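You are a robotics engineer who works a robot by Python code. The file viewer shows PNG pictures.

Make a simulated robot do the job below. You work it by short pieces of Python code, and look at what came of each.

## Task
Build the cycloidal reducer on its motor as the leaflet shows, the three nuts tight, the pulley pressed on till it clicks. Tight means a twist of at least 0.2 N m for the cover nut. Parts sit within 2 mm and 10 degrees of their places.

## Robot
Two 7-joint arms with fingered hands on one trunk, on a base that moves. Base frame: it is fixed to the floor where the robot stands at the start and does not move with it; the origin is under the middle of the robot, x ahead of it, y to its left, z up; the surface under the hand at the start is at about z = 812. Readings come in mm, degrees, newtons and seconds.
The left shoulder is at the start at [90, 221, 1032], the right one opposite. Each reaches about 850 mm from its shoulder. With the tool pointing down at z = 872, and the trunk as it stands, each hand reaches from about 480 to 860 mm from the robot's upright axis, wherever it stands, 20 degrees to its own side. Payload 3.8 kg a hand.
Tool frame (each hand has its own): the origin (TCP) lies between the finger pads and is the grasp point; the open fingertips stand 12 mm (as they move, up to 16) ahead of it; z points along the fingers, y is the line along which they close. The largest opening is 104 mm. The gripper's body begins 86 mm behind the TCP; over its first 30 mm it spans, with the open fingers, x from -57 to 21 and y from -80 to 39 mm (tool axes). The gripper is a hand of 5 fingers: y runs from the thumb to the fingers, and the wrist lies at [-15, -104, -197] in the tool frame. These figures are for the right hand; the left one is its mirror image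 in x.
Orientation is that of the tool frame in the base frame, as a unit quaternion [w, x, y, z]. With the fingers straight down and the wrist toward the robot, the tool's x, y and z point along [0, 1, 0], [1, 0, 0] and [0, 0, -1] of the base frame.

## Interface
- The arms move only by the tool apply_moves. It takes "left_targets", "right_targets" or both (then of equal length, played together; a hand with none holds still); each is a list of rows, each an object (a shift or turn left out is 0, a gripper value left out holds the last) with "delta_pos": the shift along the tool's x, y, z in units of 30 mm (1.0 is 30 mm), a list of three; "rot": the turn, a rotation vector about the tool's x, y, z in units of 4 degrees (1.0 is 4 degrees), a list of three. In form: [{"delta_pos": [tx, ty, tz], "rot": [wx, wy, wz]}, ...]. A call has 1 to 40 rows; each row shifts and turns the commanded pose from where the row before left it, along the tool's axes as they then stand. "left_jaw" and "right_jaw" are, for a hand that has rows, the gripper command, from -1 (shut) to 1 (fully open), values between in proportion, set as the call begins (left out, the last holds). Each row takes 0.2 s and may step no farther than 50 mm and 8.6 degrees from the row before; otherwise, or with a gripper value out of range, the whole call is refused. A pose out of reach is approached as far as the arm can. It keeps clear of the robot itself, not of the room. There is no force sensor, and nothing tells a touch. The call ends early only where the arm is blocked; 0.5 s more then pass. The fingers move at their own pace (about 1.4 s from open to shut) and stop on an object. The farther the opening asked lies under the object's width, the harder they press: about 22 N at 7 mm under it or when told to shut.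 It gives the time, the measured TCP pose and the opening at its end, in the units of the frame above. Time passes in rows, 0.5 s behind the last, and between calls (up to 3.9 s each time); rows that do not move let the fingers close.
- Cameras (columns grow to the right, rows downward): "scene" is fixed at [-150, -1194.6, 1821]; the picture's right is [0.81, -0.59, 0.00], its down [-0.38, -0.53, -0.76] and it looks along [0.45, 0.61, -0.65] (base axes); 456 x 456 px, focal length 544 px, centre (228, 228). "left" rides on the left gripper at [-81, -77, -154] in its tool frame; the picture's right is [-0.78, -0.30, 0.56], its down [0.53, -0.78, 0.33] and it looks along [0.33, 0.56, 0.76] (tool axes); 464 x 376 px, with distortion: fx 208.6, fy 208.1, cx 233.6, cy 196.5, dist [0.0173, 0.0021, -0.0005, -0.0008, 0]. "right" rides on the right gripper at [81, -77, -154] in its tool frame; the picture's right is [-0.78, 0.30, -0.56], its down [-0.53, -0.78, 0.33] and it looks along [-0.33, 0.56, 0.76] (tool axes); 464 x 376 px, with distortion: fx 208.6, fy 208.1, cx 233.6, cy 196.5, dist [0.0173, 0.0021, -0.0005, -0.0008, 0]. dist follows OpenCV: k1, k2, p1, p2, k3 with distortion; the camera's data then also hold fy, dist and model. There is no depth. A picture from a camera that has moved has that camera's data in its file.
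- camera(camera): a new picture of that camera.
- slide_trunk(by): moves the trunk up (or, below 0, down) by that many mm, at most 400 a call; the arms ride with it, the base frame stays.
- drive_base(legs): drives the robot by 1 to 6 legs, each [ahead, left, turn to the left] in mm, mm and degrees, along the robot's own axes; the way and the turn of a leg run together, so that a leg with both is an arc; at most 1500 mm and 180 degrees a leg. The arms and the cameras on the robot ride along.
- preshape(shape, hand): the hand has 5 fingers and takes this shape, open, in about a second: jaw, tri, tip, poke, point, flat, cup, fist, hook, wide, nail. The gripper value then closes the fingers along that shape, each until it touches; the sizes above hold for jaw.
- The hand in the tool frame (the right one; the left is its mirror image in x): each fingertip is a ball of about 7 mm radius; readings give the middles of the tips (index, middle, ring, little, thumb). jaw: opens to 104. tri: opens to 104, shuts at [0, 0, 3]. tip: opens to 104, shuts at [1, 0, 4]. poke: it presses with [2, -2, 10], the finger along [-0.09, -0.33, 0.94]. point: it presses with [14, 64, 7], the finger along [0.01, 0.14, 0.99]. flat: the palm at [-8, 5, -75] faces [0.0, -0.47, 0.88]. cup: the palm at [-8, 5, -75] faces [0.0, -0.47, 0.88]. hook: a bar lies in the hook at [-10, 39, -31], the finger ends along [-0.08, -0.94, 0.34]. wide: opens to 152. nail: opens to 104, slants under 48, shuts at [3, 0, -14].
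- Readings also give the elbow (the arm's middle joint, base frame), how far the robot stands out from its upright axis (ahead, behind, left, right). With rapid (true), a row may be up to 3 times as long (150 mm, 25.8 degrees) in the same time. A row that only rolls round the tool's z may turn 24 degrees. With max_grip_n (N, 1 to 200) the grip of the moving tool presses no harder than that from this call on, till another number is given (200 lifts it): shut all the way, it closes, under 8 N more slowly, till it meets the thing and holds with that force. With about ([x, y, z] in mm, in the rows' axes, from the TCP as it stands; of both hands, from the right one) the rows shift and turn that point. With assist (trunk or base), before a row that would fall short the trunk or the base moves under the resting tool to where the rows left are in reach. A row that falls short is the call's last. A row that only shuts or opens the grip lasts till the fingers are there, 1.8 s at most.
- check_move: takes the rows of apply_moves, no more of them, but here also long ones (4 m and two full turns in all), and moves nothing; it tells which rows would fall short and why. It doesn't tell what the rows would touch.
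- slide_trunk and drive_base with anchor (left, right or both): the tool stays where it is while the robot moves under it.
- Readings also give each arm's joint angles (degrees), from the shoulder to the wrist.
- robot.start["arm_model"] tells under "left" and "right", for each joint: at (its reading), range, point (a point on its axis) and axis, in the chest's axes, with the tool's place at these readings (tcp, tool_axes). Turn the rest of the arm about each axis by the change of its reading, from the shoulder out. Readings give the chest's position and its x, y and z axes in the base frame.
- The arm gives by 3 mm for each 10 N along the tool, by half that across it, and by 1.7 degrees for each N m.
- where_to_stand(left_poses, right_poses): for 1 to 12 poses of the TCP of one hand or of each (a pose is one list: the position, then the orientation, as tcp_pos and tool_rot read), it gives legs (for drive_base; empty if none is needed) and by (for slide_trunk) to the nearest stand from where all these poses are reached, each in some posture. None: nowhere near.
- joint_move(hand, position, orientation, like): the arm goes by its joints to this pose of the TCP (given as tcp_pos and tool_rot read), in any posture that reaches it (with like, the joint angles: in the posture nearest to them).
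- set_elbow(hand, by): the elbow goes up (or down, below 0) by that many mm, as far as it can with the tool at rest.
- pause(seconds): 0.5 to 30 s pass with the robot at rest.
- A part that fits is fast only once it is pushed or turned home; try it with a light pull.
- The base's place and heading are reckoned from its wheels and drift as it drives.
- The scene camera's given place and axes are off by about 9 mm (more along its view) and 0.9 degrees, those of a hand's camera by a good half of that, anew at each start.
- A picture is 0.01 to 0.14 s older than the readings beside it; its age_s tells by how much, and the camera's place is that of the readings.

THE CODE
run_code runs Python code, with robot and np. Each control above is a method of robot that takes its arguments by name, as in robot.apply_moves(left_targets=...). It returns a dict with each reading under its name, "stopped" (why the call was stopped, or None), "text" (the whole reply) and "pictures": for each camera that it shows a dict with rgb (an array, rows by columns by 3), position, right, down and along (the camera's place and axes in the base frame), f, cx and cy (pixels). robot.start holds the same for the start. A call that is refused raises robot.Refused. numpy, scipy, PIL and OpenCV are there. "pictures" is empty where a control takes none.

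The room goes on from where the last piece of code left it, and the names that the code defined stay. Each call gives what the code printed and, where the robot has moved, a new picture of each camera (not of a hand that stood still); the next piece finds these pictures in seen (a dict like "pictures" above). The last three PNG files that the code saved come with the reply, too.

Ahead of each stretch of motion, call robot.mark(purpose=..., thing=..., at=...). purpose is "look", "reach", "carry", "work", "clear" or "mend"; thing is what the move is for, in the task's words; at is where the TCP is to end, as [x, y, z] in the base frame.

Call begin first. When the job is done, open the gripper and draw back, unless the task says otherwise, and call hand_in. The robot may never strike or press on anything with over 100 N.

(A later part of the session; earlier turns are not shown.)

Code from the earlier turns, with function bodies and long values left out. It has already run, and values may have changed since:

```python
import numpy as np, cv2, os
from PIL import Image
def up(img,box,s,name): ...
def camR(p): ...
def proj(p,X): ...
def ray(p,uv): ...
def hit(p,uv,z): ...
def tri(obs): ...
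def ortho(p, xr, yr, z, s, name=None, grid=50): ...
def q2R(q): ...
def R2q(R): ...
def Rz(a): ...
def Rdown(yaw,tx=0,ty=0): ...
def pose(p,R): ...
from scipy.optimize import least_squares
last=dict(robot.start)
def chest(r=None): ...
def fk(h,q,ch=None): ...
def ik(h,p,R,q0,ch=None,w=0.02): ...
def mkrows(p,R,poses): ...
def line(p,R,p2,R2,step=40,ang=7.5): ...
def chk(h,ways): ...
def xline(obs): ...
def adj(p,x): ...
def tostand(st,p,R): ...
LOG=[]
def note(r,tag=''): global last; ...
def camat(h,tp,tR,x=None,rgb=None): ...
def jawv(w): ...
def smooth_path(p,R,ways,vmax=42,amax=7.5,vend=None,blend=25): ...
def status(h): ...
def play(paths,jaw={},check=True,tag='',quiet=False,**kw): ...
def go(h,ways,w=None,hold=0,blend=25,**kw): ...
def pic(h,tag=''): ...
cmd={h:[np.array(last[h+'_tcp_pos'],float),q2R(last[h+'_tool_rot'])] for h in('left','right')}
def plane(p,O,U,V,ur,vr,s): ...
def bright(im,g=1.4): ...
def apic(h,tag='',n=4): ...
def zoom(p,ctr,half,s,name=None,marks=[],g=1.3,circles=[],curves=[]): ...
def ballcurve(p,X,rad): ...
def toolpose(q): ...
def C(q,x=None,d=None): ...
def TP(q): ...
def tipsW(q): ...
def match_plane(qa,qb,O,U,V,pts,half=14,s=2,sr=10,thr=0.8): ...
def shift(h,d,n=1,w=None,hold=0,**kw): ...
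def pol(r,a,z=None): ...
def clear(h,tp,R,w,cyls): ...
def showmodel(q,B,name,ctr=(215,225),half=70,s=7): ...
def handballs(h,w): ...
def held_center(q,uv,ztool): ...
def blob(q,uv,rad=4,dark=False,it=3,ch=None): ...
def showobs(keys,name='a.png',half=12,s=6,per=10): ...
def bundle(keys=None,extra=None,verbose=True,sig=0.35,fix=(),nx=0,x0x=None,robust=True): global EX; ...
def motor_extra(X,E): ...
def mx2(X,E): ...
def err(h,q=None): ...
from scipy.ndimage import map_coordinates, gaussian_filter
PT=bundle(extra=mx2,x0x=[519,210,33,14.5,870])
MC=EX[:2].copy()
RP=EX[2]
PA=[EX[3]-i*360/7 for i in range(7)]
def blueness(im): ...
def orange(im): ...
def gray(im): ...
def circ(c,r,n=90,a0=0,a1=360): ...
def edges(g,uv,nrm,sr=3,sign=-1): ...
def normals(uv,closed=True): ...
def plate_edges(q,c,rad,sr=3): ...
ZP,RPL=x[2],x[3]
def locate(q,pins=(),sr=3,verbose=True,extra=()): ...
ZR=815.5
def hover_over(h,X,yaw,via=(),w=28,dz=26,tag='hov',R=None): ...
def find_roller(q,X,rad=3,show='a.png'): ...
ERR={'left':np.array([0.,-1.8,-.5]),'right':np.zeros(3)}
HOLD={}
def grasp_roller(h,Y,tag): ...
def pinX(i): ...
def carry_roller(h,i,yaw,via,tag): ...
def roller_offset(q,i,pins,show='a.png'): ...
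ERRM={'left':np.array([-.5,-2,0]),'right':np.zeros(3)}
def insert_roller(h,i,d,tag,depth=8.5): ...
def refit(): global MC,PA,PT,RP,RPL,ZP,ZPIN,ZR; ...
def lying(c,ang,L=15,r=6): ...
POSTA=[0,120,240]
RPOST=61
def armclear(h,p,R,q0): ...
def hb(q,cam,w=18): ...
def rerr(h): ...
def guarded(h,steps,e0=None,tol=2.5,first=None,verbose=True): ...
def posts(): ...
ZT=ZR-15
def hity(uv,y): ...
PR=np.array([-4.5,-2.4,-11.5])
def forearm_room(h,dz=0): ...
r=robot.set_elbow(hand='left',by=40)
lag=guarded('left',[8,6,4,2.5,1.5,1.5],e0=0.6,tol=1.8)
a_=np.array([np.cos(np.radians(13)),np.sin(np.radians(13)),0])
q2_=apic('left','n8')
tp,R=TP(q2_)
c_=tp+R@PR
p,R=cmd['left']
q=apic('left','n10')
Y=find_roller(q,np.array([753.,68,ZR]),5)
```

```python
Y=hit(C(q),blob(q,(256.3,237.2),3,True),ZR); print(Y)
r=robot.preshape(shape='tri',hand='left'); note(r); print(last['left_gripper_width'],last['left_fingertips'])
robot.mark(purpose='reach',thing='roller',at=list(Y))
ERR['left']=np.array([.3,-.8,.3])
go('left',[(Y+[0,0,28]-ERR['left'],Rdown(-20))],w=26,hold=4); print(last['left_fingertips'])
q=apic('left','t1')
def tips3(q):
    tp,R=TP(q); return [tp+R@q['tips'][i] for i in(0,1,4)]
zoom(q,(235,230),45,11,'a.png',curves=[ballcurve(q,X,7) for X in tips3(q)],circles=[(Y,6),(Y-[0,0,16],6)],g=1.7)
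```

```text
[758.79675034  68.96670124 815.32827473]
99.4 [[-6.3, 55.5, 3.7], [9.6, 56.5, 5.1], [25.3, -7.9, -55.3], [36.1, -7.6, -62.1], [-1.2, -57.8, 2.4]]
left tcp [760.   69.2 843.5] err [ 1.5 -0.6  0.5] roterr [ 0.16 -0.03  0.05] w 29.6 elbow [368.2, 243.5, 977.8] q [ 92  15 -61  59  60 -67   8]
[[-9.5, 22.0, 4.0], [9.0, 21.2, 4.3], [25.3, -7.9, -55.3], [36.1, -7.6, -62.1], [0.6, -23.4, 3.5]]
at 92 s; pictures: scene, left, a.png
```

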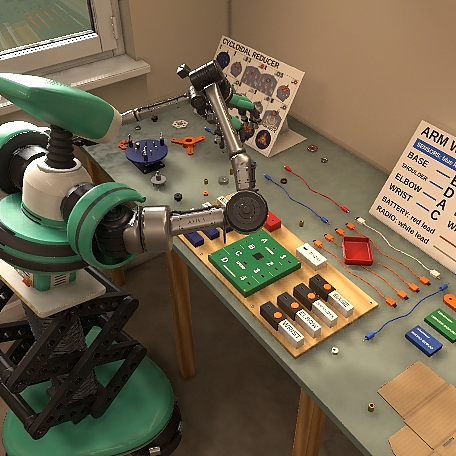

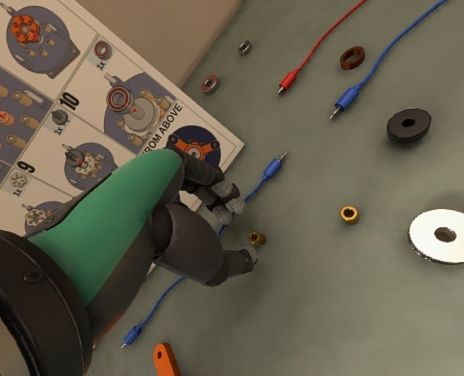

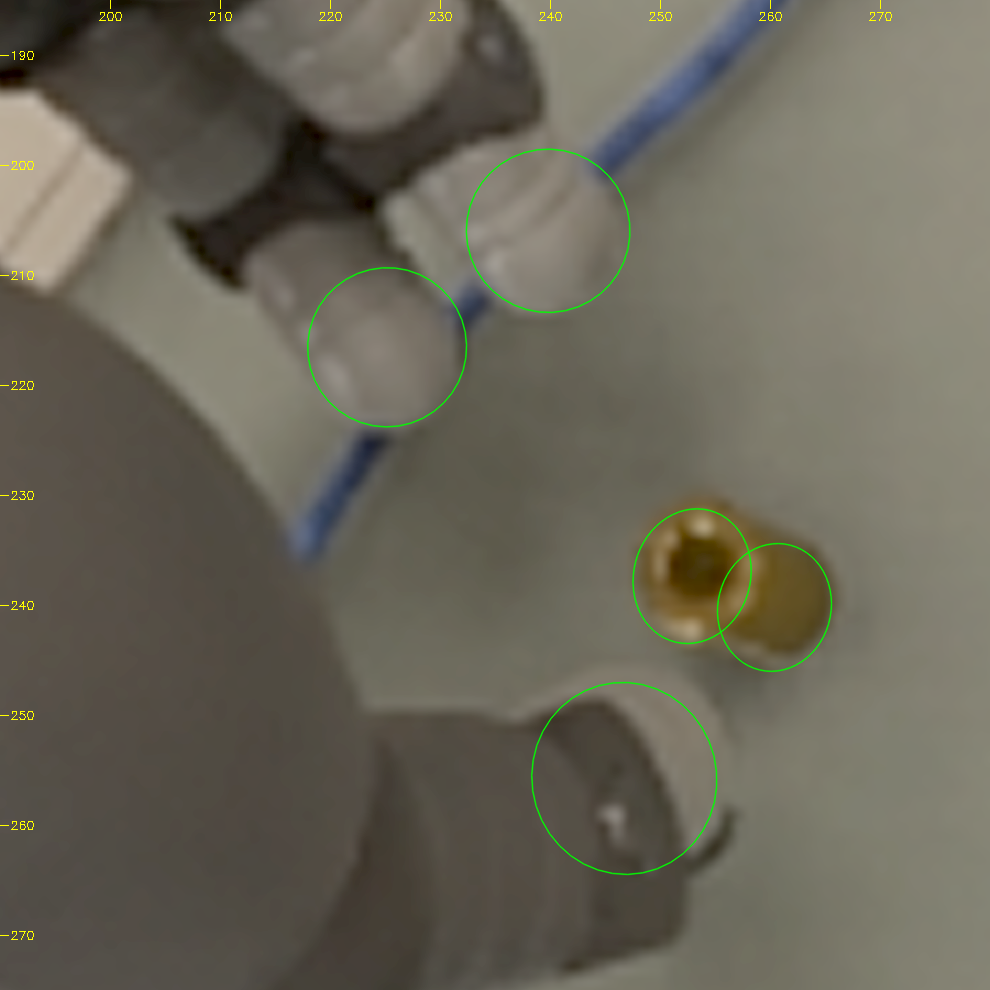

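```python
SHAPE={'left':'tri','right':'jaw'}
def handballs(h,w):
    B=[]
    def cap(a,b,ra,rb):
        for t in np.linspace(0,1,7): B.append(np.r_[np.array(a)*(1-t)+np.array(b)*t,ra*(1-t)+rb*t])
    u=w/2+7; tri_=SHAPE[h]=='tri'
    for x in((-9,9) if tri_ else (0,)):
        cap((x,u,4),(x-1,u+11,-14),7,8.5); cap((x-1,u+11,-14),(x*.9-2,u*.6+33,-38),8.5,10)
        cap((x-4,u+3,11),(x+4,u+3,11),2.5,2.5)
    cap((0,-u,3),(0,-u-10,-20),8,10); cap((0,-u-10,-20),(-3,-u*.6-27,-50),10,13); cap((-5,-u-4,10.5),(5,-u-4,10.5),2.5,2.5)
    for x,z in(((10,-29),) if not tri_ else ())+((26,-36),(39,-43)): cap((x,2,z),(x,30,z),8.5,8.5)
    B=np.array(B)
    if h=='right': B[:,0]*=-1
    return B
def posts(): return [(pol(RPOST,a),7,ZP+25.5) for a in POSTA]+[(pol(RPOST,a),3,ZP+47) for a in POSTA]
done={5}
for shp in('tri','tip'):
  SHAPE={'left':shp,'right':shp}
  for full in(1,):
   for h,yaws in(('left',range(-100,61,10)),('right',range(0,81,10))):
    print(shp,h,' '.join(f'{y:4d}' for y in yaws))
    for i in (0,1,2,3,4,6):
        cy=posts()+[(pinX(b),6,ZP+16) for b in range(7) if b!=i]+[(MC,3,ZP+16)]
        print(f'{i} {PA[i]:6.0f}',' '.join(f'{clear(h,pol(RP,PA[i],ZP+22),Rdown(y),16,cy):4.0f}' for y in yaws))
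SHAPE={'left':'tri','right':'jaw'}
```

```text
tri left -100  -90  -80  -70  -60  -50  -40  -30  -20  -10    0   10   20   30   40   50   60
0     12    2    1   -0   -1   -3   -6   -7  -10   -7   -4   -9  -10   -6   -4   -0    3    2
1    -39    1    2    2    4    7    7    6    5    3    2    2   -3   -6   -4   -4   -7   -3
2    -91    3    6    8    7    4    2    2    1    0   -1   -0   -0   -4   -5   -4   -0   -1
3   -142   -7   -5  -11   -8   -4   -1    1    3    2    0   -0   -1    0    3    5    2   -1
4   -194   -0    1    3    2    0   -0   -1    1    3    4    2   -1   -1   -0    1    3    2
6   -296    1   -1   -0    0    2    3    1   -0   -1   -0    1    2    2    4    6    9    8
tri right    0   10   20   30   40   50   60   70   80
0     12  -10   -8   -6   -3    0    2    2    1    1
1    -39   -1   -6   -6   -2   -6   -5   -0    2    3
2    -91   -0    1   -3   -5   -4   -1   -1    0    3
3   -142   -0   -1    0    3    5    2   -0   -4   -8
4   -194    2   -1   -1   -0    1    4   -1   -3   -1
6   -296    1    2    2    4    6    9    8    8    9
tip left -100  -90  -80  -70  -60  -50  -40  -30  -20  -10    0   10   20   30   40   50   60
0     12    1    2    2    2   -0   -3   -4   -4   -8  -11   -6   -2    1    5    5    3    2
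1    -39    1    2    2    4    7    7    6    5    3    2    2   -1   -1   -5   -5   -0    3
2    -91    8    8    8    7    4    2    2    1    1    2    3   -0   -4   -5   -4   -0    4
3   -142   -8  -10   -4    1    2    3    2    1    1    2    4    6    9    8    7    4   -1
4   -194    3    2    1    2    3    4    7    9    8    7    8    8    5    3    2    1    2
6   -296    9    7    4    3    2    1    2    3    2    2    1    2    2    4    6    9    8
tip right    0   10   20   30   40   50   60   70   80
0     12   -4   -4   -3   -0    2    2    2    1    1
1    -39    3    2   -3   -5   -3   -1    0    1    1
2    -91    3    1   -3   -5   -4   -1    3    8    8
3   -142    4    6    9    8    7    4    0   -4   -8
4   -194    9    8    5    3    2    1    2    1   -2
6   -296    1    2    2    4    6    9    8    8    9
at 92 s; pictures: none, as the robot has not moved
```

```python
ZR=815.7; HR=16
def brass(im):
    im=im.astype(float); s=im.sum(2)+30
    return (im[...,0]-im[...,2])/s
def fit_roller(q,X,search=8):
    """standing roller: silhouette fit, then the dark bore"""
    cam=C(q); g=brass(q['rgb']); best=None
    uv0=proj(cam,X); x0,y0=int(uv0[0])-30,int(uv0[1])-30
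    sub=g[max(y0,0):y0+60,max(x0,0):x0+60]; thr=0.5*(np.median(sub)+np.percentile(sub,98))
    m=np.zeros((60*4,60*4),np.uint8)
    hull=cv2.convexHull(((proj(cam,np.r_[circ(X,6,24),circ(X-[0,0,HR],6,24)])-[x0,y0])*4+1.5).astype(np.int32))
    cv2.fillConvexPoly(m,hull,1); m=cv2.resize(m.astype(np.float32),(60,60),interpolation=cv2.INTER_AREA)
    G=np.pad((g>thr).astype(np.float32),60)[y0+60-search:y0+120+search,x0+60-search:x0+120+search]
    sc_=cv2.matchTemplate(G,m,cv2.TM_CCORR); j,i=np.unravel_index(sc_.argmax(),sc_.shape)
    uv=uv0+[i-search,j-search]; uv2=blob(q,uv,3,True)
    if np.linalg.norm(uv2-uv)>2: print('bore blob far from silhouette',uv,uv2); uv2=uv
    return hit(cam,uv2,X[2])
def find_roller(q,X,rad=3,show='a.png'):
    Y=fit_roller(q,np.array(X,float),8 if rad<=3 else 16)
    if show: zoom(q,Y,35,10,show,circles=[(Y,6),(Y,3.3),(Y-[0,0,HR],6)],g=1.7)
    return Y
PINCH={'left':np.array([0.,1.0,0]),'right':np.array([0.,1.0,0])}
def grasp_roller(h,Y,tag,N=5):
    R=cmd[h][1]; e=err(h)
    tgt=np.r_[Y[:2],Y[2]+0.2]-R@PINCH[h]-e
    go(h,[(tgt,R,15)],hold=1)
    q=apic(h,tag+'g'); Y=find_roller(q,Y,show=None); tp,Rm=TP(q)
    d=np.r_[Y[:2],Y[2]+0.2]-(tp+Rm@PINCH[h]); print('offset before closing',d.round(1))
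    if np.abs(d).max()>5: print('too far, not closing'); return None
    d=np.where(np.abs(d)>[.9,.9,1.5],d,0)
    shift(h,d,w=0,hold=4,max_grip_n=N)
    q=apic(h,tag+'h'); tp,Rm=TP(q); zt=tp[2]-Y[2]
    ct=camat(h,np.zeros(3),np.eye(3)); uv=blob(q,proj(ct,np.r_[PINCH[h][:2],zt]),3,True)
    HOLD[h]=held_center(q,uv,zt); t=last[h+'_fingertips']; print('hold',HOLD[h].round(2),'tips',t[0],t[1],t[4])
    top=tp+Rm@HOLD[h]; zoom(q,top,30,14,'a.png',circles=[(top,6),(top,3.3),(top-[0,0,HR],6)],g=1.7)
    return q
Y=find_roller(q,np.r_[Y[:2],ZR],show=None); print(Y)
q=grasp_roller('left',Y,'r1b')
```

```text
[758.56024219  68.06391325 815.7       ]
left tcp [756.2  68.8 817.4] err [ 0.3 -0.7  1.9] roterr [ 0.16 -0.03  0.05] w 26.7 elbow [362.7, 248.1, 964.5] q [ 90  16 -63  61  60 -64   9]
offset before closing [ 0.8 -0.7 -1.2]
left tcp [756.2  68.7 817.5] err [ 0.3 -0.8  2. ] roterr [ 0.16 -0.03  0.05] w 4.0 elbow [362.7, 248.1, 964.5] q [ 90  16 -63  61  60 -64   9]
hold [1.76 0.46 1.43] tips [-8.4, 4.6, 4.6] [9.4, 9.1, 3.4] [-0.2, -11.3, 3.8]
at 95 s; pictures: scene, left, a.png
```

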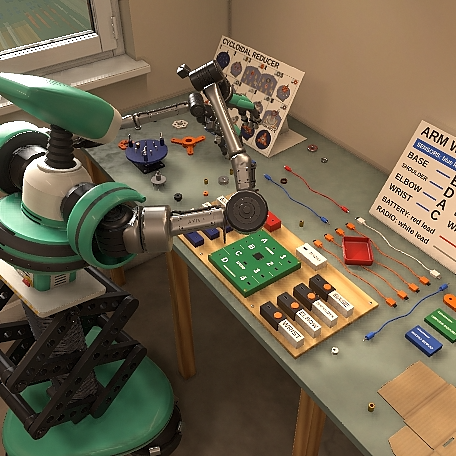

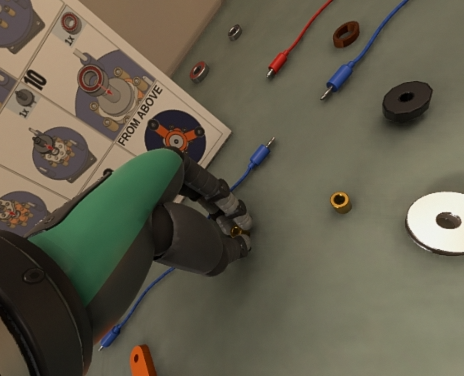

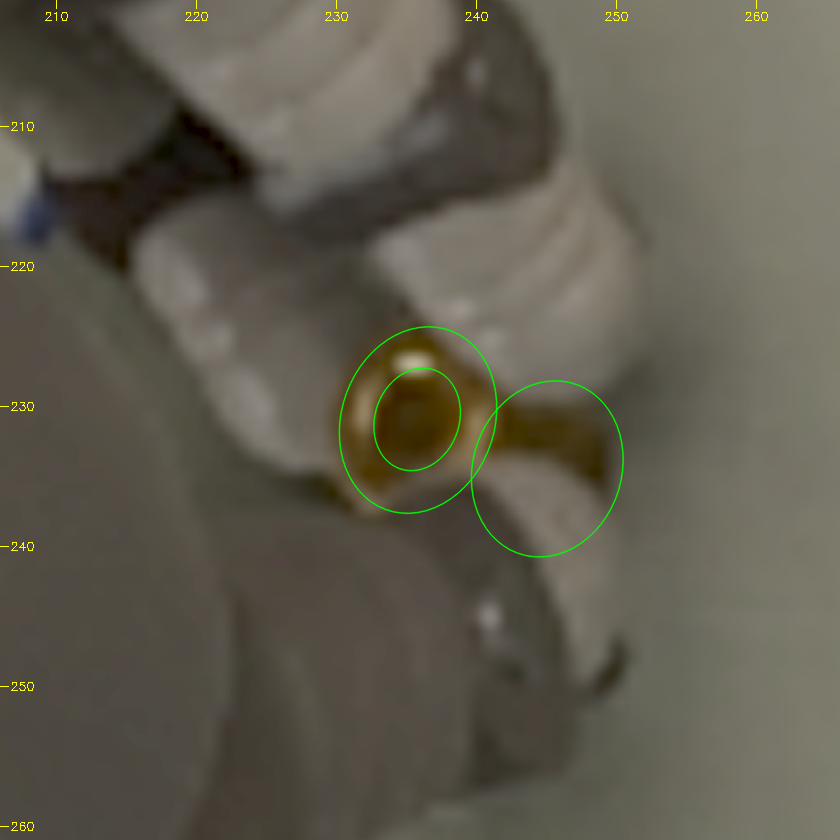

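```python
robot.mark(purpose='carry',thing='roller',at=list(pol(RP,PA[2],ZP+22)))
qa=q
shift('left',(0,0,14),n=2,hold=3); print(last['left_fingertips'])
qb_=apic('left','t2')
Image.fromarray(np.hstack([zoom(a,(238,230),22,18,g=1.7) for a in(qa,qb_)])).save('a.png')
print(blob(qa,(235.5,231),3,True),blob(qb_,(235.5,231),3,True))
```

```text
left tcp [756.1  68.9 830.4] err [ 0.2 -0.6  0.9] roterr [ 0.16 -0.03  0.05] w 3.4 elbow [365.2, 250.4, 970.8] q [ 92  16 -63  61  60 -66   9]
[[-8.4, 4.6, 4.6], [9.4, 9.1, 3.4], [24.9, -5.9, -62.2], [35.8, -6.0, -67.0], [-0.2, -11.3, 3.8]]
[235.3480198  231.18299632] [235.43636767 231.2936878 ]
at 96 s; pictures: scene, left, a.png
```

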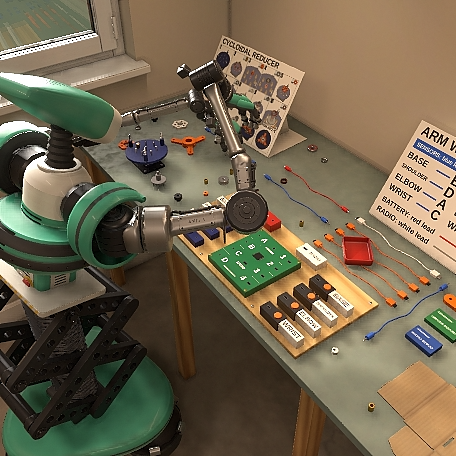

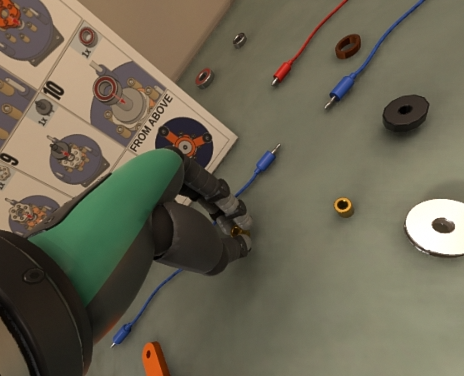

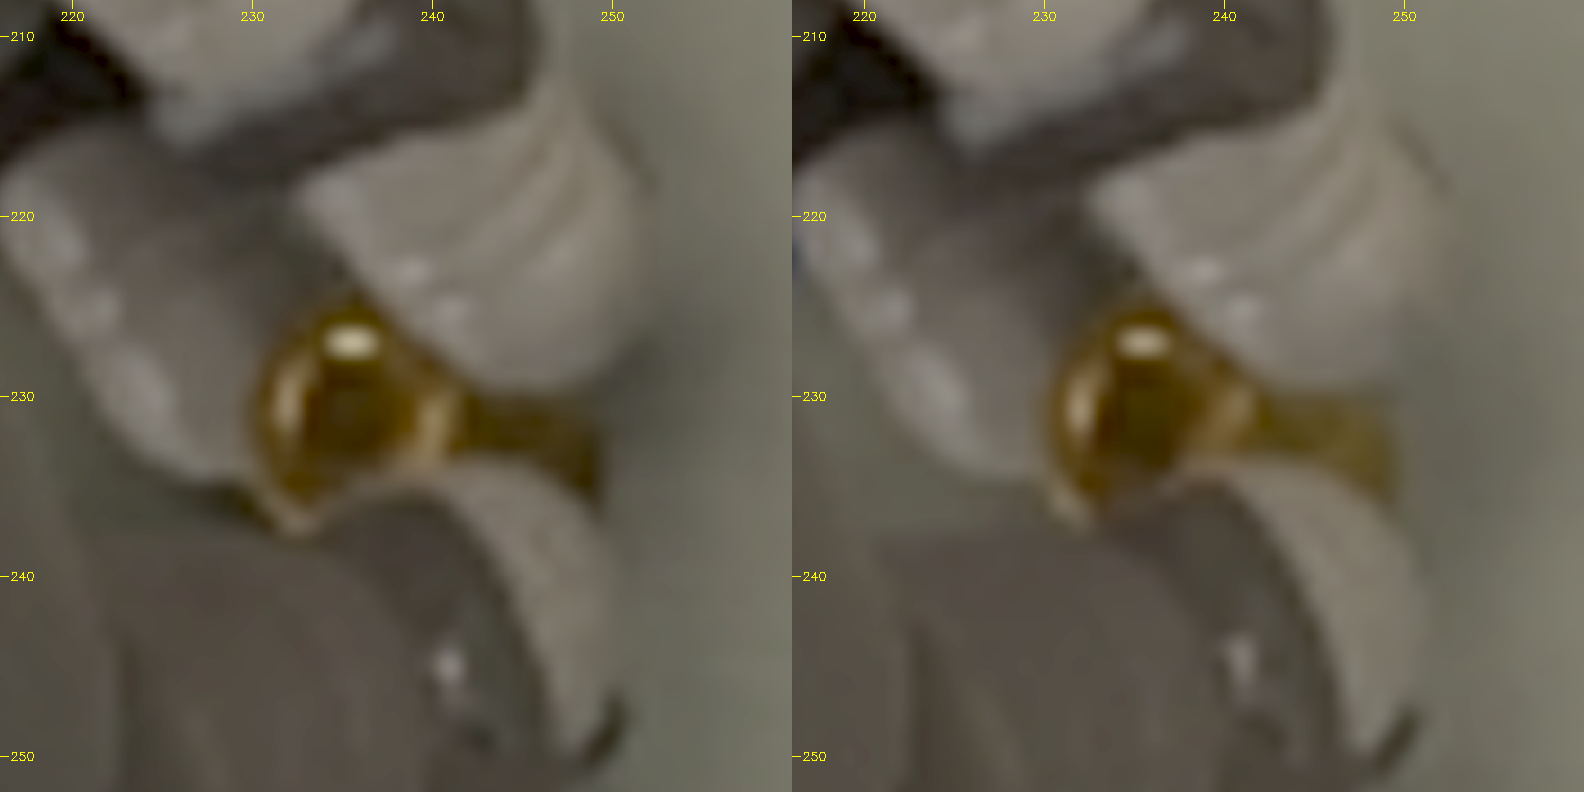

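```python
HR=15.6
def carry_roller(h,i,yaw,via,tag,lift=30):
    R=Rdown(yaw); e=ERRM[h]
    robot.mark(purpose='carry',thing='roller',at=list(pol(RP,PA[i],ZP+22)))
    tgt=pinX(i)+[0,0,6+HR]-R@HOLD[h]-e
    p,R0_=cmd[h]
    go(h,([(p+[0,0,lift],R0_,25)] if lift else [])+via+[(np.r_[tgt[:2],932],R),(tgt,R,20)],hold=2,blend=16)
    return apic(h,tag)
def roller_offset(q,i,pins,show='a.png'):
    h=q['hand']; locate(q,pins); tp,R=TP(q)
    ct=camat(h,np.zeros(3),np.eye(3)); uv=blob(q,proj(ct,HOLD[h]),3,True); H=held_center(q,uv,HOLD[h][2])
    top=tp+R@H; bot=tp+R@(H+[0,0,HR]); d=pinX(i)-bot
    print('uv',uv.round(2),'hold now',H.round(2),'was',HOLD[h].round(2),'bottom',bot.round(1),'to pin',d.round(2)); 
    if show: zoom(q,(252,235) if h=='left' else (215,235),38,13,show,circles=[(top,6),(top,3.3),(bot,6),(np.r_[MC,ZP],RPL)],marks=[pinX(k) for k in range(7)],g=1.7)
    return d
HOLD['left']=held_center(q,(235.5,231.1),1.43)
ERRM['left']=np.array([0,-1.,0.])
q=carry_roller('left',2,-75,[((680,100,920),Rdown(-45))],'p2',lift=0)
d=roller_offset(q,2,(3,4,0,6))
```

```text
left tcp [515.6 178.4 889.7] err [-0.5 -1.5 -1.8] roterr [-0.03  0.23  0.17] w 2.7 elbow [222.9, 398.8, 954.1] q [ 75  55 -41 104 103 -88 -42]
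locate [-0.16 -0.88 -0.03  0.21  0.13  0.11] rim pts 58 med 0.11 pins [-0.2 -0.7 -0.2 -1.2  0.2 -0.1 -0.  -0.5]
uv [234.88 232.14] hold now [ 2.97 -0.15  1.43] was [2.05 0.41 1.43] bottom [518.  178.9 872.9] to pin [ 0.19  0.12 -4.52]
at 98 s; pictures: scene, left, a.png
```

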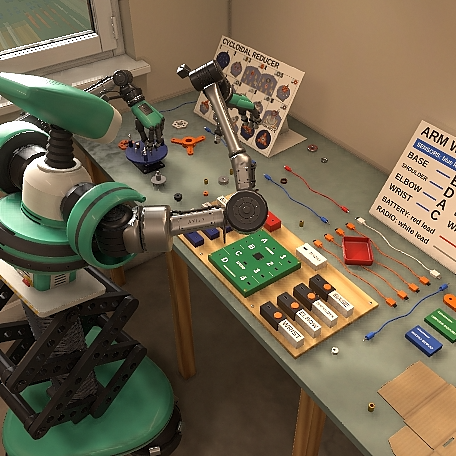

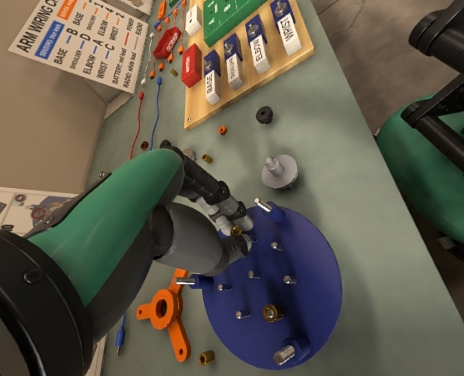

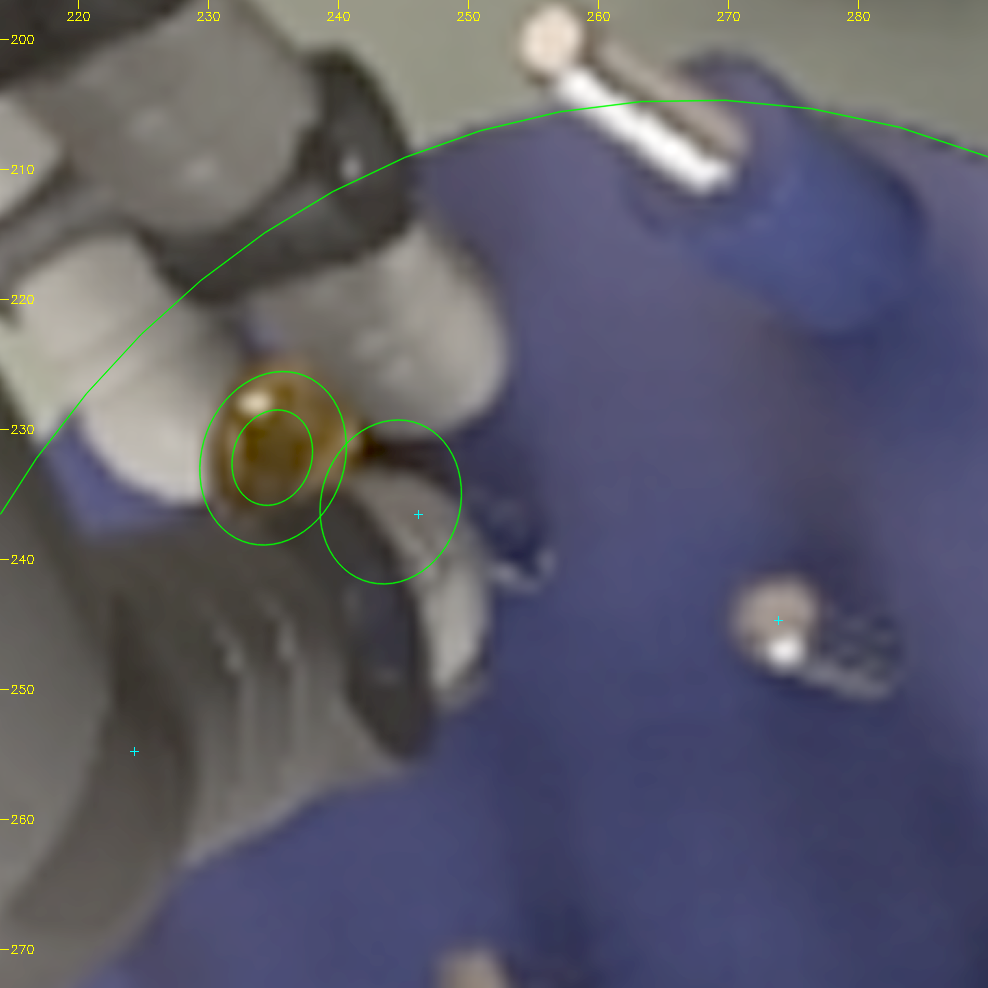

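```python
TPL=5.0
def rimpts(q,c,rad,t):
    cam=C(q); X=circ(c,rad,160)
    near=np.sum((X[:,:2]-c[:2])*(cam['position'][:2]-X[:,:2]),1)>0
    return near
def rim3(c,rad,t,near):
    X=circ(c,rad,160); X[near,2]-=t; return X
def plate_edges2(q,c,rad,t,sr=3):
    near=rimpts(q,c,rad,t); uv=proj(C(q),rim3(c,rad,t,near)); n=normals(uv)
    im=q['rgb'].astype(float); g=im[...,2]-im[...,1]; e,s=edges(g,uv,n,sr)
    mc=lambda ch,k:map_coordinates(ch,(e+k*n).T[::-1],order=1,mode='nearest')
    ok=(s>6)&(mc(g,-2.5)>12)&(mc(gray(im),3)>55)&(mc(im[...,1]-im[...,0],3)>-4)&(mc(g,3)<-6)
    return np.where(ok)[0],e[ok],n[ok],near
ps=[a for a in LOG if a['tag'] in('m1','m2','m3','m4','p1','p1x','p1y','ly1','ly3','ly4','ly5','n1','e1','p2')]
x=np.r_[MC,ZP,RPL,TPL]; D=np.array([a.get('d',np.zeros(6)) for a in ps])
for it in range(2):
    E_=[plate_edges2(a,x[:3],x[3],x[4]) for a in ps]
    def f(v):
        D=v[5:].reshape(-1,6)
        r=[np.sum((proj(C(a,None,d),rim3(v[:3],v[3],v[4],near)[i])-e)*n,1)/.3 for a,d,(i,e,n,near) in zip(ps,D,E_)]
        return np.r_[np.concatenate(r),(D/[.5,.5,.5,.12,.12,.12]).ravel()]
    s=least_squares(f,np.r_[x,D.ravel()],loss='soft_l1'); x=s.x[:5]; D=s.x[5:].reshape(-1,6)
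    for a,d in zip(ps,D): a['d']=d
print(x.round(2),np.sqrt(np.diag(np.linalg.inv(s.jac.T@s.jac)))[:5].round(2),'was',MC.round(2),ZP,RPL,np.median(np.abs(s.fun))*.3)
for a,d,e in zip(ps,D,E_): print(a['tag'],d.round(2),len(e[0]))
```

```text
[518.15 213.38 853.76  69.98   4.  ] [0.3  0.17 0.59 0.21 0.26] was [518.58 213.31] 852.9660221645078 70.22464102703819 0.10818907536353696
m1 [-0.07  0.32 -0.45 -0.01 -0.03  0.  ] 118
m2 [ 0.35  0.37  0.33 -0.09 -0.35  0.01] 123
m3 [ 0.34  0.33  0.61 -0.07 -0.24  0.01] 112
m4 [-0.9   0.04 -0.08 -0.05 -0.01 -0.01] 128
p1 [-0.46 -0.06 -0.31  0.03  0.03  0.01] 122
p1x [-0.22  0.33 -0.67 -0.    0.05 -0.  ] 120
p1y [ 0.27  0.15  0.31  0.09 -0.01 -0.01] 135
ly1 [ 0.23 -0.16 -0.18  0.38  0.1   0.  ] 118
ly3 [ 0.09  0.06  0.09  0.35  0.19 -0.01] 135
ly4 [-0.31  0.07  0.25  0.28  0.13  0.  ] 119
ly5 [ 0.27 -0.45  0.22  0.21  0.07  0.01] 109
n1 [-0.09 -0.1   0.11  0.3   0.09  0.01] 141
e1 [ 0.43 -0.56 -0.33 -0.04 -0.01  0.  ] 58
p2 [-0.32 -0.75 -0.01  0.15  0.07  0.01] 114
at 98 s; pictures: none, as the robot has not moved
```

```python
MC=np.array([518.15,213.38]); ZP=853.8; RPL=70.0; TPL=4.0; RP=34.05; ZPIN=869.4; ZR=815.8; ZT=800.; RPOST=60.7; HR=15.8
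def locate(q,pins=(),verbose=True,extra=()):
    d=np.zeros(6); q['d']=d; c=np.r_[MC,ZP]
    for it in range(3):
        i,e,n,near=plate_edges2(q,c,RPL,TPL,3 if it else 5); Xr=rim3(c,RPL,TPL,near)[i]
        Xp=[pinX(k) for k in pins]; up_=[blob(q,proj(C(q),X),4,ch=(1,1,0)) for X in Xp]
        Xp+=[X for X,_ in extra]; up_+=[u for _,u in extra]
        def f(d):
            cam=C(q,None,d); r=[np.sum((proj(cam,Xr)-e)*n,1)/0.5]
            if Xp: r.append((proj(cam,np.array(Xp))-np.array(up_)).ravel()/.7)
            return np.r_[np.concatenate(r),d/np.array([.7,.7,.6,.1,.1,.12])]
        s=least_squares(f,d,loss='soft_l1',f_scale=1.0); d=s.x; q['d']=d
    if verbose: print('locate',d.round(2),'rim pts',len(i),'med',np.median(np.abs(s.fun[:len(i)])*.5).round(2),'pins',(s.fun[len(i):-6]*.7).round(1))
    return d
def held_ring(q,H,rad=6,ch=brass,arc=None,sr=2.5,thr=None):
    """fit the held part's top circle (tool frame) on the arc away from the camera"""
    h=q['hand']; ct=camat(h,np.zeros(3),np.eye(3)); g=ch(q['rgb']); H=np.array(H,float)
    arc=arc or ((-45,125) if h=='left' else (55,225))
    for it in range(3):
        X=circ(H,rad,30,*arc); uv=proj(ct,X); n=normals(uv,False)
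        n*=np.sign(np.sum(n*(uv-proj(ct,H)),1))[:,None]
        e,s_=edges(g,uv,n,sr); ok=s_>0.3*np.percentile(s_,75)
        r=least_squares(lambda v:np.sum((proj(ct,circ(np.r_[v,H[2]],rad,30,*arc))[ok]-e[ok])*n[ok],1),H[:2],loss='soft_l1',f_scale=.25)
        H[:2]=r.x
    return H,e[ok],np.median(np.abs(r.fun))
def roller_offset(q,i,pins,show='a.png'):
    h=q['hand']; locate(q,pins); tp,R=TP(q)
    H,e,res=held_ring(q,HOLD[h])
    top=tp+R@H; bot=tp+R@(H+[0,0,HR]); d=pinX(i)-bot
    print('hold now',H.round(2),'res',res.round(2),'was',HOLD[h].round(2),'bottom',bot.round(1),'to pin',d.round(2)); 
    if show: zoom(q,(250,235) if h=='left' else (217,235),32,15,show,circles=[(top,6),(top,3.3),(bot,6),(np.r_[MC,ZP],RPL),(np.r_[pinX(i)[:2],ZP],3)],marks=[pinX(k) for k in range(7)]+list(e[::3]),g=1.7)
    return d
for t in('r1bg','r1bh','t2'):
    a=[b for b in LOG if b['tag']==t][-1]; print(t,held_ring(a,HOLD['left'])[::2],TP(a)[0],a['tp'],a['position'])
d=roller_offset(q,2,(3,4,0,6))
```

```text
r1bg (array([-0.198778  ,  3.17005462,  1.43      ]), np.float64(0.1846116358503831)) [756.87837397  68.69685454 817.05751493] [756.2  68.8 817.4] [658.   18.2 970.8]
r1bh (array([ 1.05241989, -1.00457688,  1.43      ]), np.float64(0.9117567849735775)) [756.84582297  68.62004954 817.12773389] [756.2  68.7 817.5] [658.   18.2 970.9]
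t2 (array([ 1.26926479, -0.56002992,  1.43      ]), np.float64(0.643767168244438)) [756.63820665  68.21640082 830.65230038] [756.1  68.9 830.4] [657.4  17.3 984.9]
locate [-0.35 -0.69  0.15  0.07  0.03  0.02] rim pts 114 med 0.12 pins [-0.5 -0.8 -0.6 -1.5  0.2 -0.3 -0.1 -0.8]
hold now [ 1.32 -1.08  1.43] res 0.83 was [2.05 0.41 1.43] bottom [516.  179.5 872.9] to pin [ 1.77 -0.16 -3.53]
at 98 s; pictures: a.png
```

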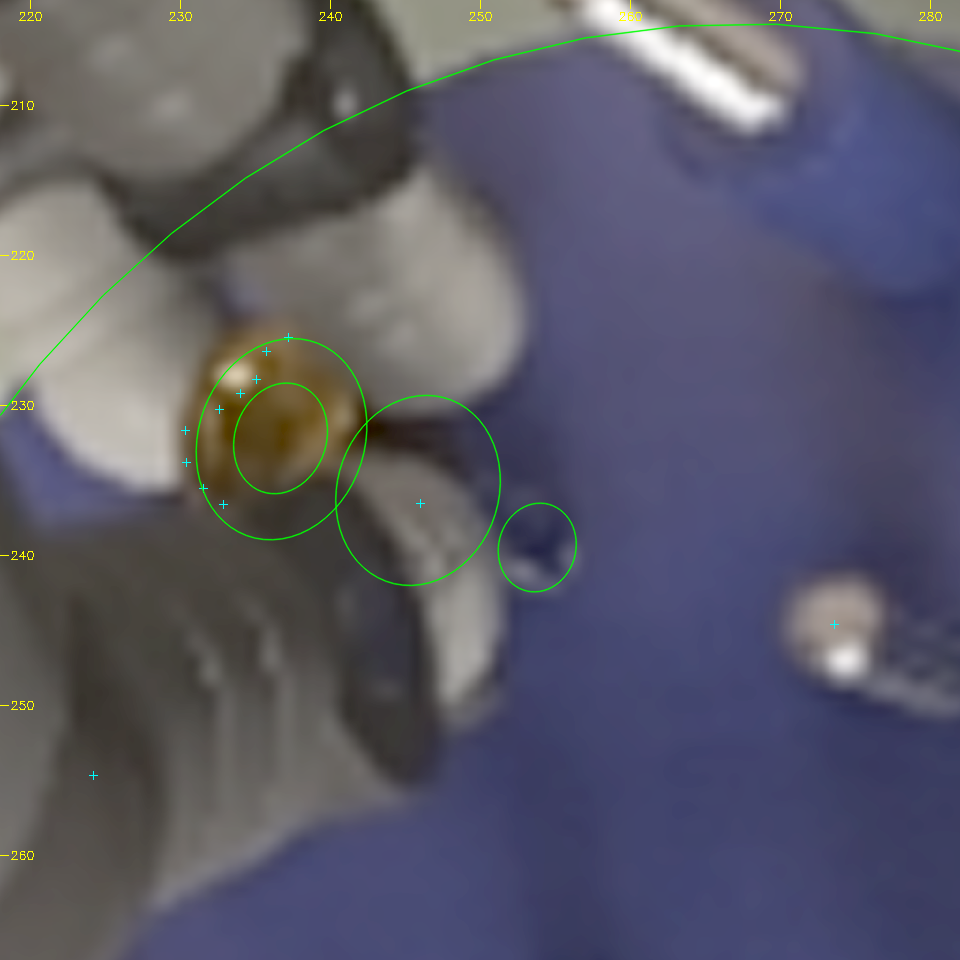

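```python
def brass2(im):
    im=im.astype(float); return np.clip((im[...,0]-im[...,2])/(im.sum(2)/3+60),0.10,0.30)
for t in('r1bh','t2','p2'):
    a=[b for b in LOG if b['tag']==t][-1]; print(t,held_ring(a,HOLD['left'],ch=brass2,arc=(-20,115))[::2])
for t,z in(('r4held',-1.4),('m2',-1.4),('m3',-1.4),('r1h',-.8),('p1',-.8)):
    a=[b for b in LOG if b['tag']==t][-1]; print(t,held_ring(a,np.array([1,1,z]),ch=brass2,arc=(-40,125))[::2],held_center(a,blob(a,(234.5,229.5),3,True),z))
def tipfit(t,h):
    t=np.array(t)[[0,1,4]]; return least_squares(lambda v:np.linalg.norm(t[:,:2]-v[:2],axis=1)-v[2],[0,0,11.5]).x
print(tipfit(last['left_fingertips'],'left'))
```

```text
r1bh (array([2.5758293 , 0.98123194, 1.43      ]), np.float64(0.06436515781629414))
t2 (array([2.59001355, 0.8827421 , 1.43      ]), np.float64(0.06500729633173832))
p2 (array([2.0310053 , 0.74015087, 1.43      ]), np.float64(0.09023883326866333))
r4held (array([ 0.55202268,  1.2134097 , -1.4       ]), np.float64(0.11036412643907825)) [ 0.37354206  0.57339215 -1.4       ]
m2 (array([-0.54782979,  1.40401034, -1.4       ]), np.float64(0.08234079190512673)) [ 0.41900263  1.3543101  -1.4       ]
m3 (array([-0.63567254,  1.1125925 , -1.4       ]), np.float64(0.0748597496357844)) [ 0.46733397  0.96418012 -1.4       ]
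r1h (array([ 2.29690844,  1.33285109, -0.8       ]), np.float64(0.0993437305029933)) [ 2.14913306  0.93022099 -0.8       ]
p1 (array([ 3.4124326 ,  2.21726989, -0.8       ]), np.float64(0.2773552019097144)) [ 3.01122227  0.91856142 -0.8       ]
[ 1.69724538  0.26600217 11.7205779 ]
at 98 s; pictures: none, as the robot has not moved
```

```python
def roller_offset(q,i,pins,show='a.png'):
    h=q['hand']; locate(q,pins,verbose=False); tp,R=TP(q)
    H1,e,res=held_ring(q,HOLD[h],ch=brass2,arc=(-20,115) if h=='left' else (65,200))
    H1[:2]-=np.array([.3 if h=='left' else -.3,.3]); H2=tipfit(q['tips'],h)
    H=H1.copy()
    if np.linalg.norm(H1[:2]-H2[:2])<2: H[:2]=.7*H1[:2]+.3*H2[:2]
    top=tp+R@H; bot=tp+R@(H+[0,0,HR]); d=pinX(i)-bot
    print('ring',H1.round(2),res.round(2),'tips',H2.round(2),'loc',q['d'].round(1),'| to pin',d.round(2)); 
    if show: zoom(q,(250,235) if h=='left' else (217,235),32,15,show,circles=[(top,6),(top,3.3),(bot,6),(np.r_[MC,ZP],RPL),(np.r_[pinX(i)[:2],ZP],3)],marks=[pinX(k) for k in range(7)],g=1.7)
    return d
d=roller_offset(q,2,(3,4,0,6),None)
shift('left',np.r_[d[:2],d[2]+1.5],hold=1)
q=apic('left','p2b'); d=roller_offset(q,2,(3,4,0,6))
```

```text
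ring [1.73 0.44 1.43] 0.09 tips [ 1.7   0.27 11.72] loc [-0.3 -0.7  0.1  0.1  0.   0. ] | to pin [ 1.    1.15 -3.52]
left tcp [516.1 178.8 889.6] err [-1.  -2.2  0.2] roterr [-0.04  0.34  0.17] w 2.7 elbow [222.9, 398.8, 954.1] q [ 75  55 -41 103 103 -88 -42]
ring [1.6  0.58 1.43] 0.14 tips [ 1.7   0.27 11.72] loc [-0.1  1.2  0.4  0.1  0.   0. ] | to pin [-0.53 -0.54 -2.12]
at 99 s; pictures: scene, a.png
```

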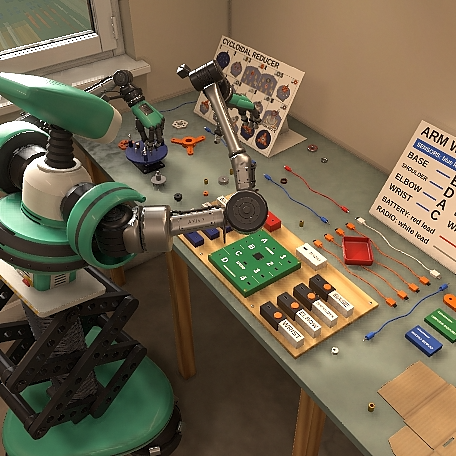

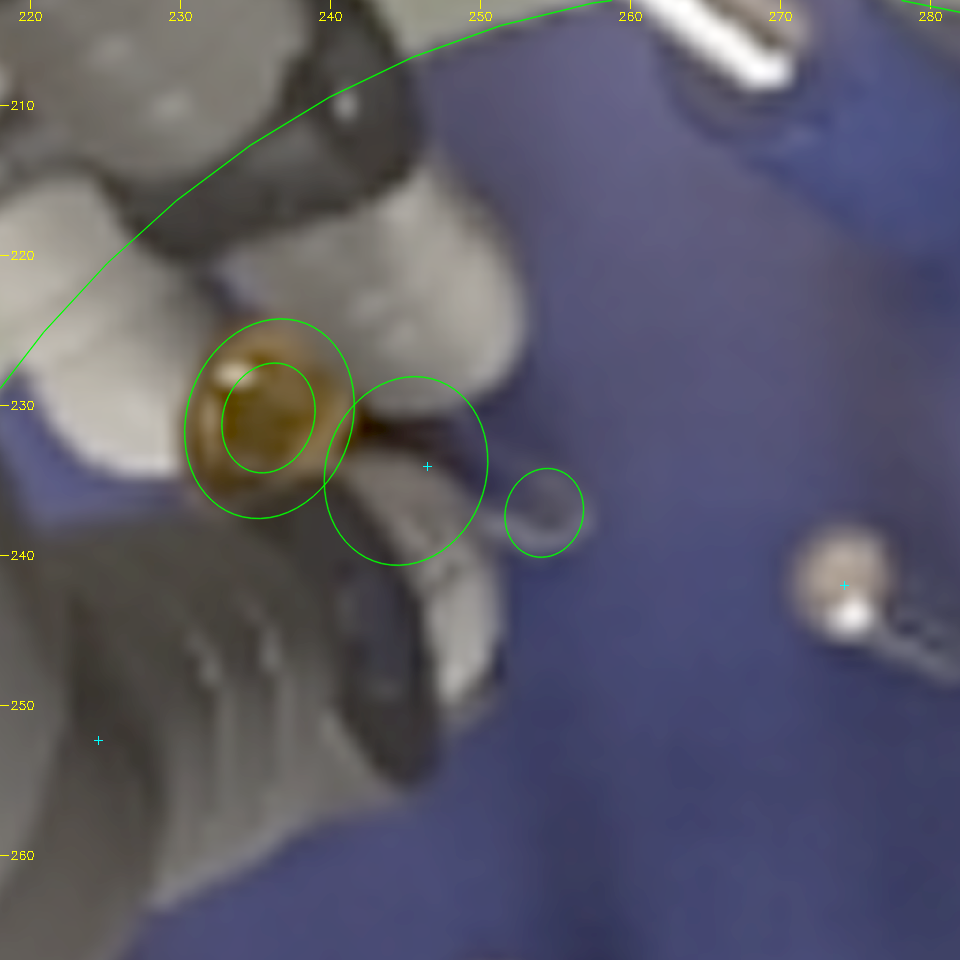

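```python
def inhand_shift(qa,qb,H,half=7):
    ct=camat(qa['hand'],np.zeros(3),np.eye(3)); u,v=np.round(proj(ct,H)).astype(int)
    A=cv2.resize(brass2(qa['rgb'])[v-half:v+half+1,u-half:u+half+1].astype(np.float32),None,fx=5,fy=5,interpolation=cv2.INTER_CUBIC)
    B=cv2.resize(brass2(qb['rgb'])[v-half-5:v+half+6,u-half-5:u+half+6].astype(np.float32),None,fx=5,fy=5,interpolation=cv2.INTER_CUBIC)
    m=cv2.matchTemplate(B,A,cv2.TM_CCOEFF_NORMED); _,mx,_,(i,j)=cv2.minMaxLoc(m); return np.array([i-25,j-25])/5,mx
def insert_roller(h,i,d,tag,q0_):
    p,R=cmd[h]; dd=np.r_[d[:2],0]
    play({h:[(p+dd+[0,0,z],R) for z in(d[2]*.3,d[2]-.5,d[2]-3)]},check=False,quiet=True)
    q=apic(h,tag,3); sh,mx=inhand_shift(q0_,q,HOLD[h]); locate(q,verbose=False); tp,Rm=TP(q); bot=tp+Rm@(HOLD[h]+[0,0,HR])
    print('started: in-hand shift px',sh,round(mx,2),'bottom-pin',(bot-pinX(i)).round(1),'err',rerr(h).round(1))
    ok=np.linalg.norm(sh)<0.9 and mx>.8
    if ok:
        shift(h,(0,0,ZPIN-9.5-bot[2]),n=2,quiet=True)
        q=apic(h,tag+'2',3); sh,mx=inhand_shift(q0_,q,HOLD[h]); locate(q,verbose=False); tp,Rm=TP(q); bot=tp+Rm@(HOLD[h]+[0,0,HR])
        print('down: in-hand shift px',sh,round(mx,2),'bottom-pin',(bot-pinX(i)).round(1),'err',rerr(h).round(1))
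        ok=np.linalg.norm(sh)<1.3 and mx>.75 and bot[2]<ZPIN-6.5
    Image.fromarray(np.hstack([zoom(a,proj(camat(h,np.zeros(3),np.eye(3)),HOLD[h]),22,14,g=1.8) for a in(q0_,q)])).save('a.png')
    return ok
HOLD['left'][:2]=[1.7,.5]
ok=insert_roller('left',2,np.array([-.7,-.3,-2.1]),'p2in',q); print(ok)
```

```text
started: in-hand shift px [0.  0.2] 0.99 bottom-pin [-0.4 -0.1 -1. ] err [-1.  -2.4  1.1]
down: in-hand shift px [-0.4 -0.8] 0.98 bottom-pin [-0.9  1.1 -9.3] err [-0.3  0.3  1.6]
True
at 100 s; pictures: scene, left, a.png
```

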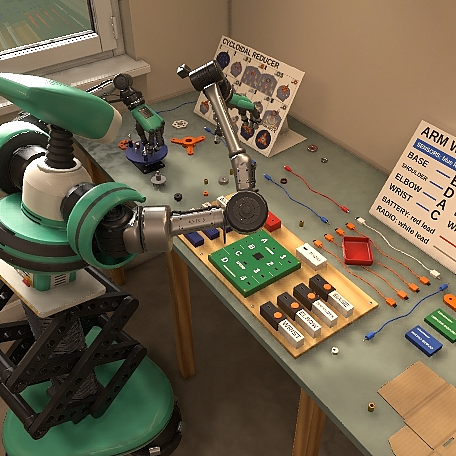

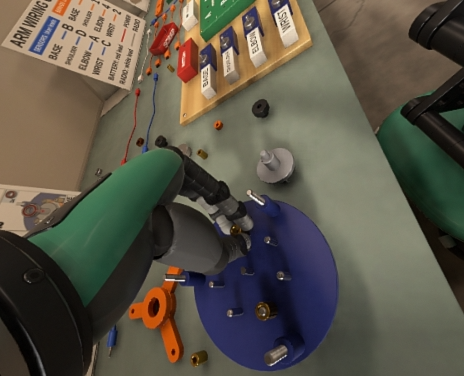

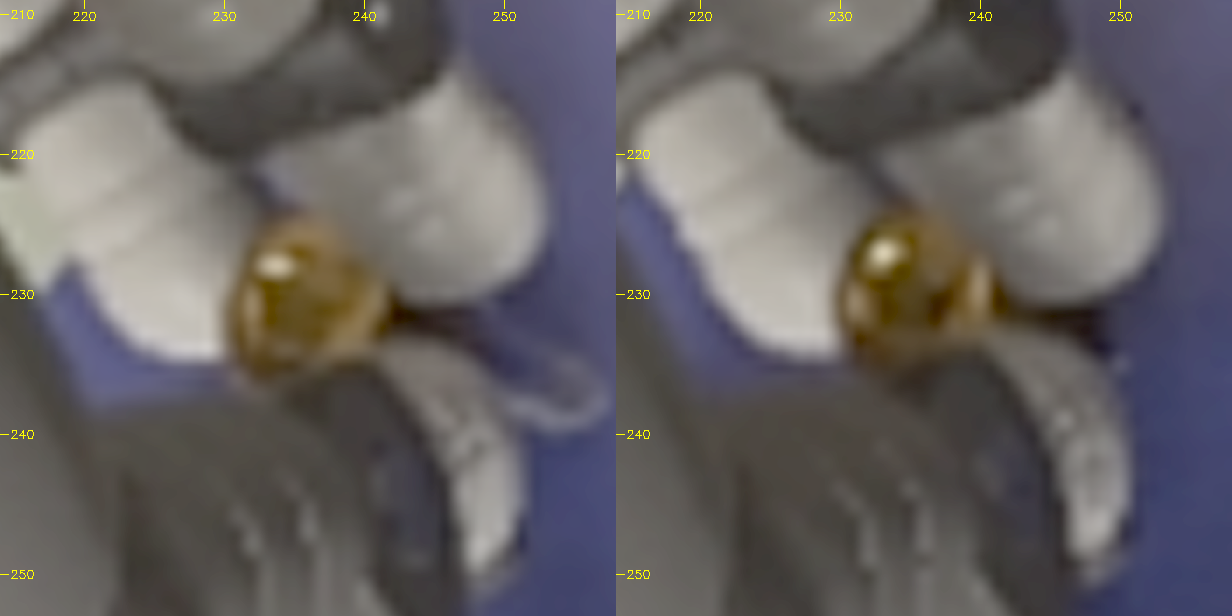

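```python
def release_roller(h,tag):
    robot.mark(purpose='clear',thing='roller',at=list(cmd[h][0]+[0,0,10]))
    shift(h,(0,0,0),w=16,hold=1,quiet=True)
    q=apic(h,tag,3); return q
def rise(h,z=930): p,R=cmd[h]; return [(p+[0,0,12],R,12),(np.r_[p[:2],z],R)]
q=release_roller('left','p2rel'); zoom(q,(243,232),25,12,'b.png',g=1.8)
X=PT['r2'].copy(); X[2]=ZR
robot.mark(purpose='reach',thing='roller',at=list(X))
q=hover_over('left',X,-25,via=rise('left')+[((570,90,925),Rdown(-45))],tag='r2hover',w=17)
Y=find_roller(q,X); print(X,Y,err('left'),last['left_fingertips'])
```

```text
left tcp [611.6   2.8 840.5] err [-0.3 -2.1 -1. ] roterr [ 0.06 -0.1  -0.  ] w 17.7 elbow [325.3, 304.2, 945.4] q [ 84  30 -63 104  55 -77  30]
[612.1855237    4.14403999 815.8       ] [611.55907123   4.1087077  815.8       ] [-0.12637642 -2.22139301 -0.88254807] [[-8.8, 14.6, 4.2], [9.2, 16.0, 3.4], [25.3, -6.8, -54.5], [36.3, -9.1, -61.5], [0.6, -15.8, 2.7]]
at 105 s; pictures: scene, left, b.png, a.png
```

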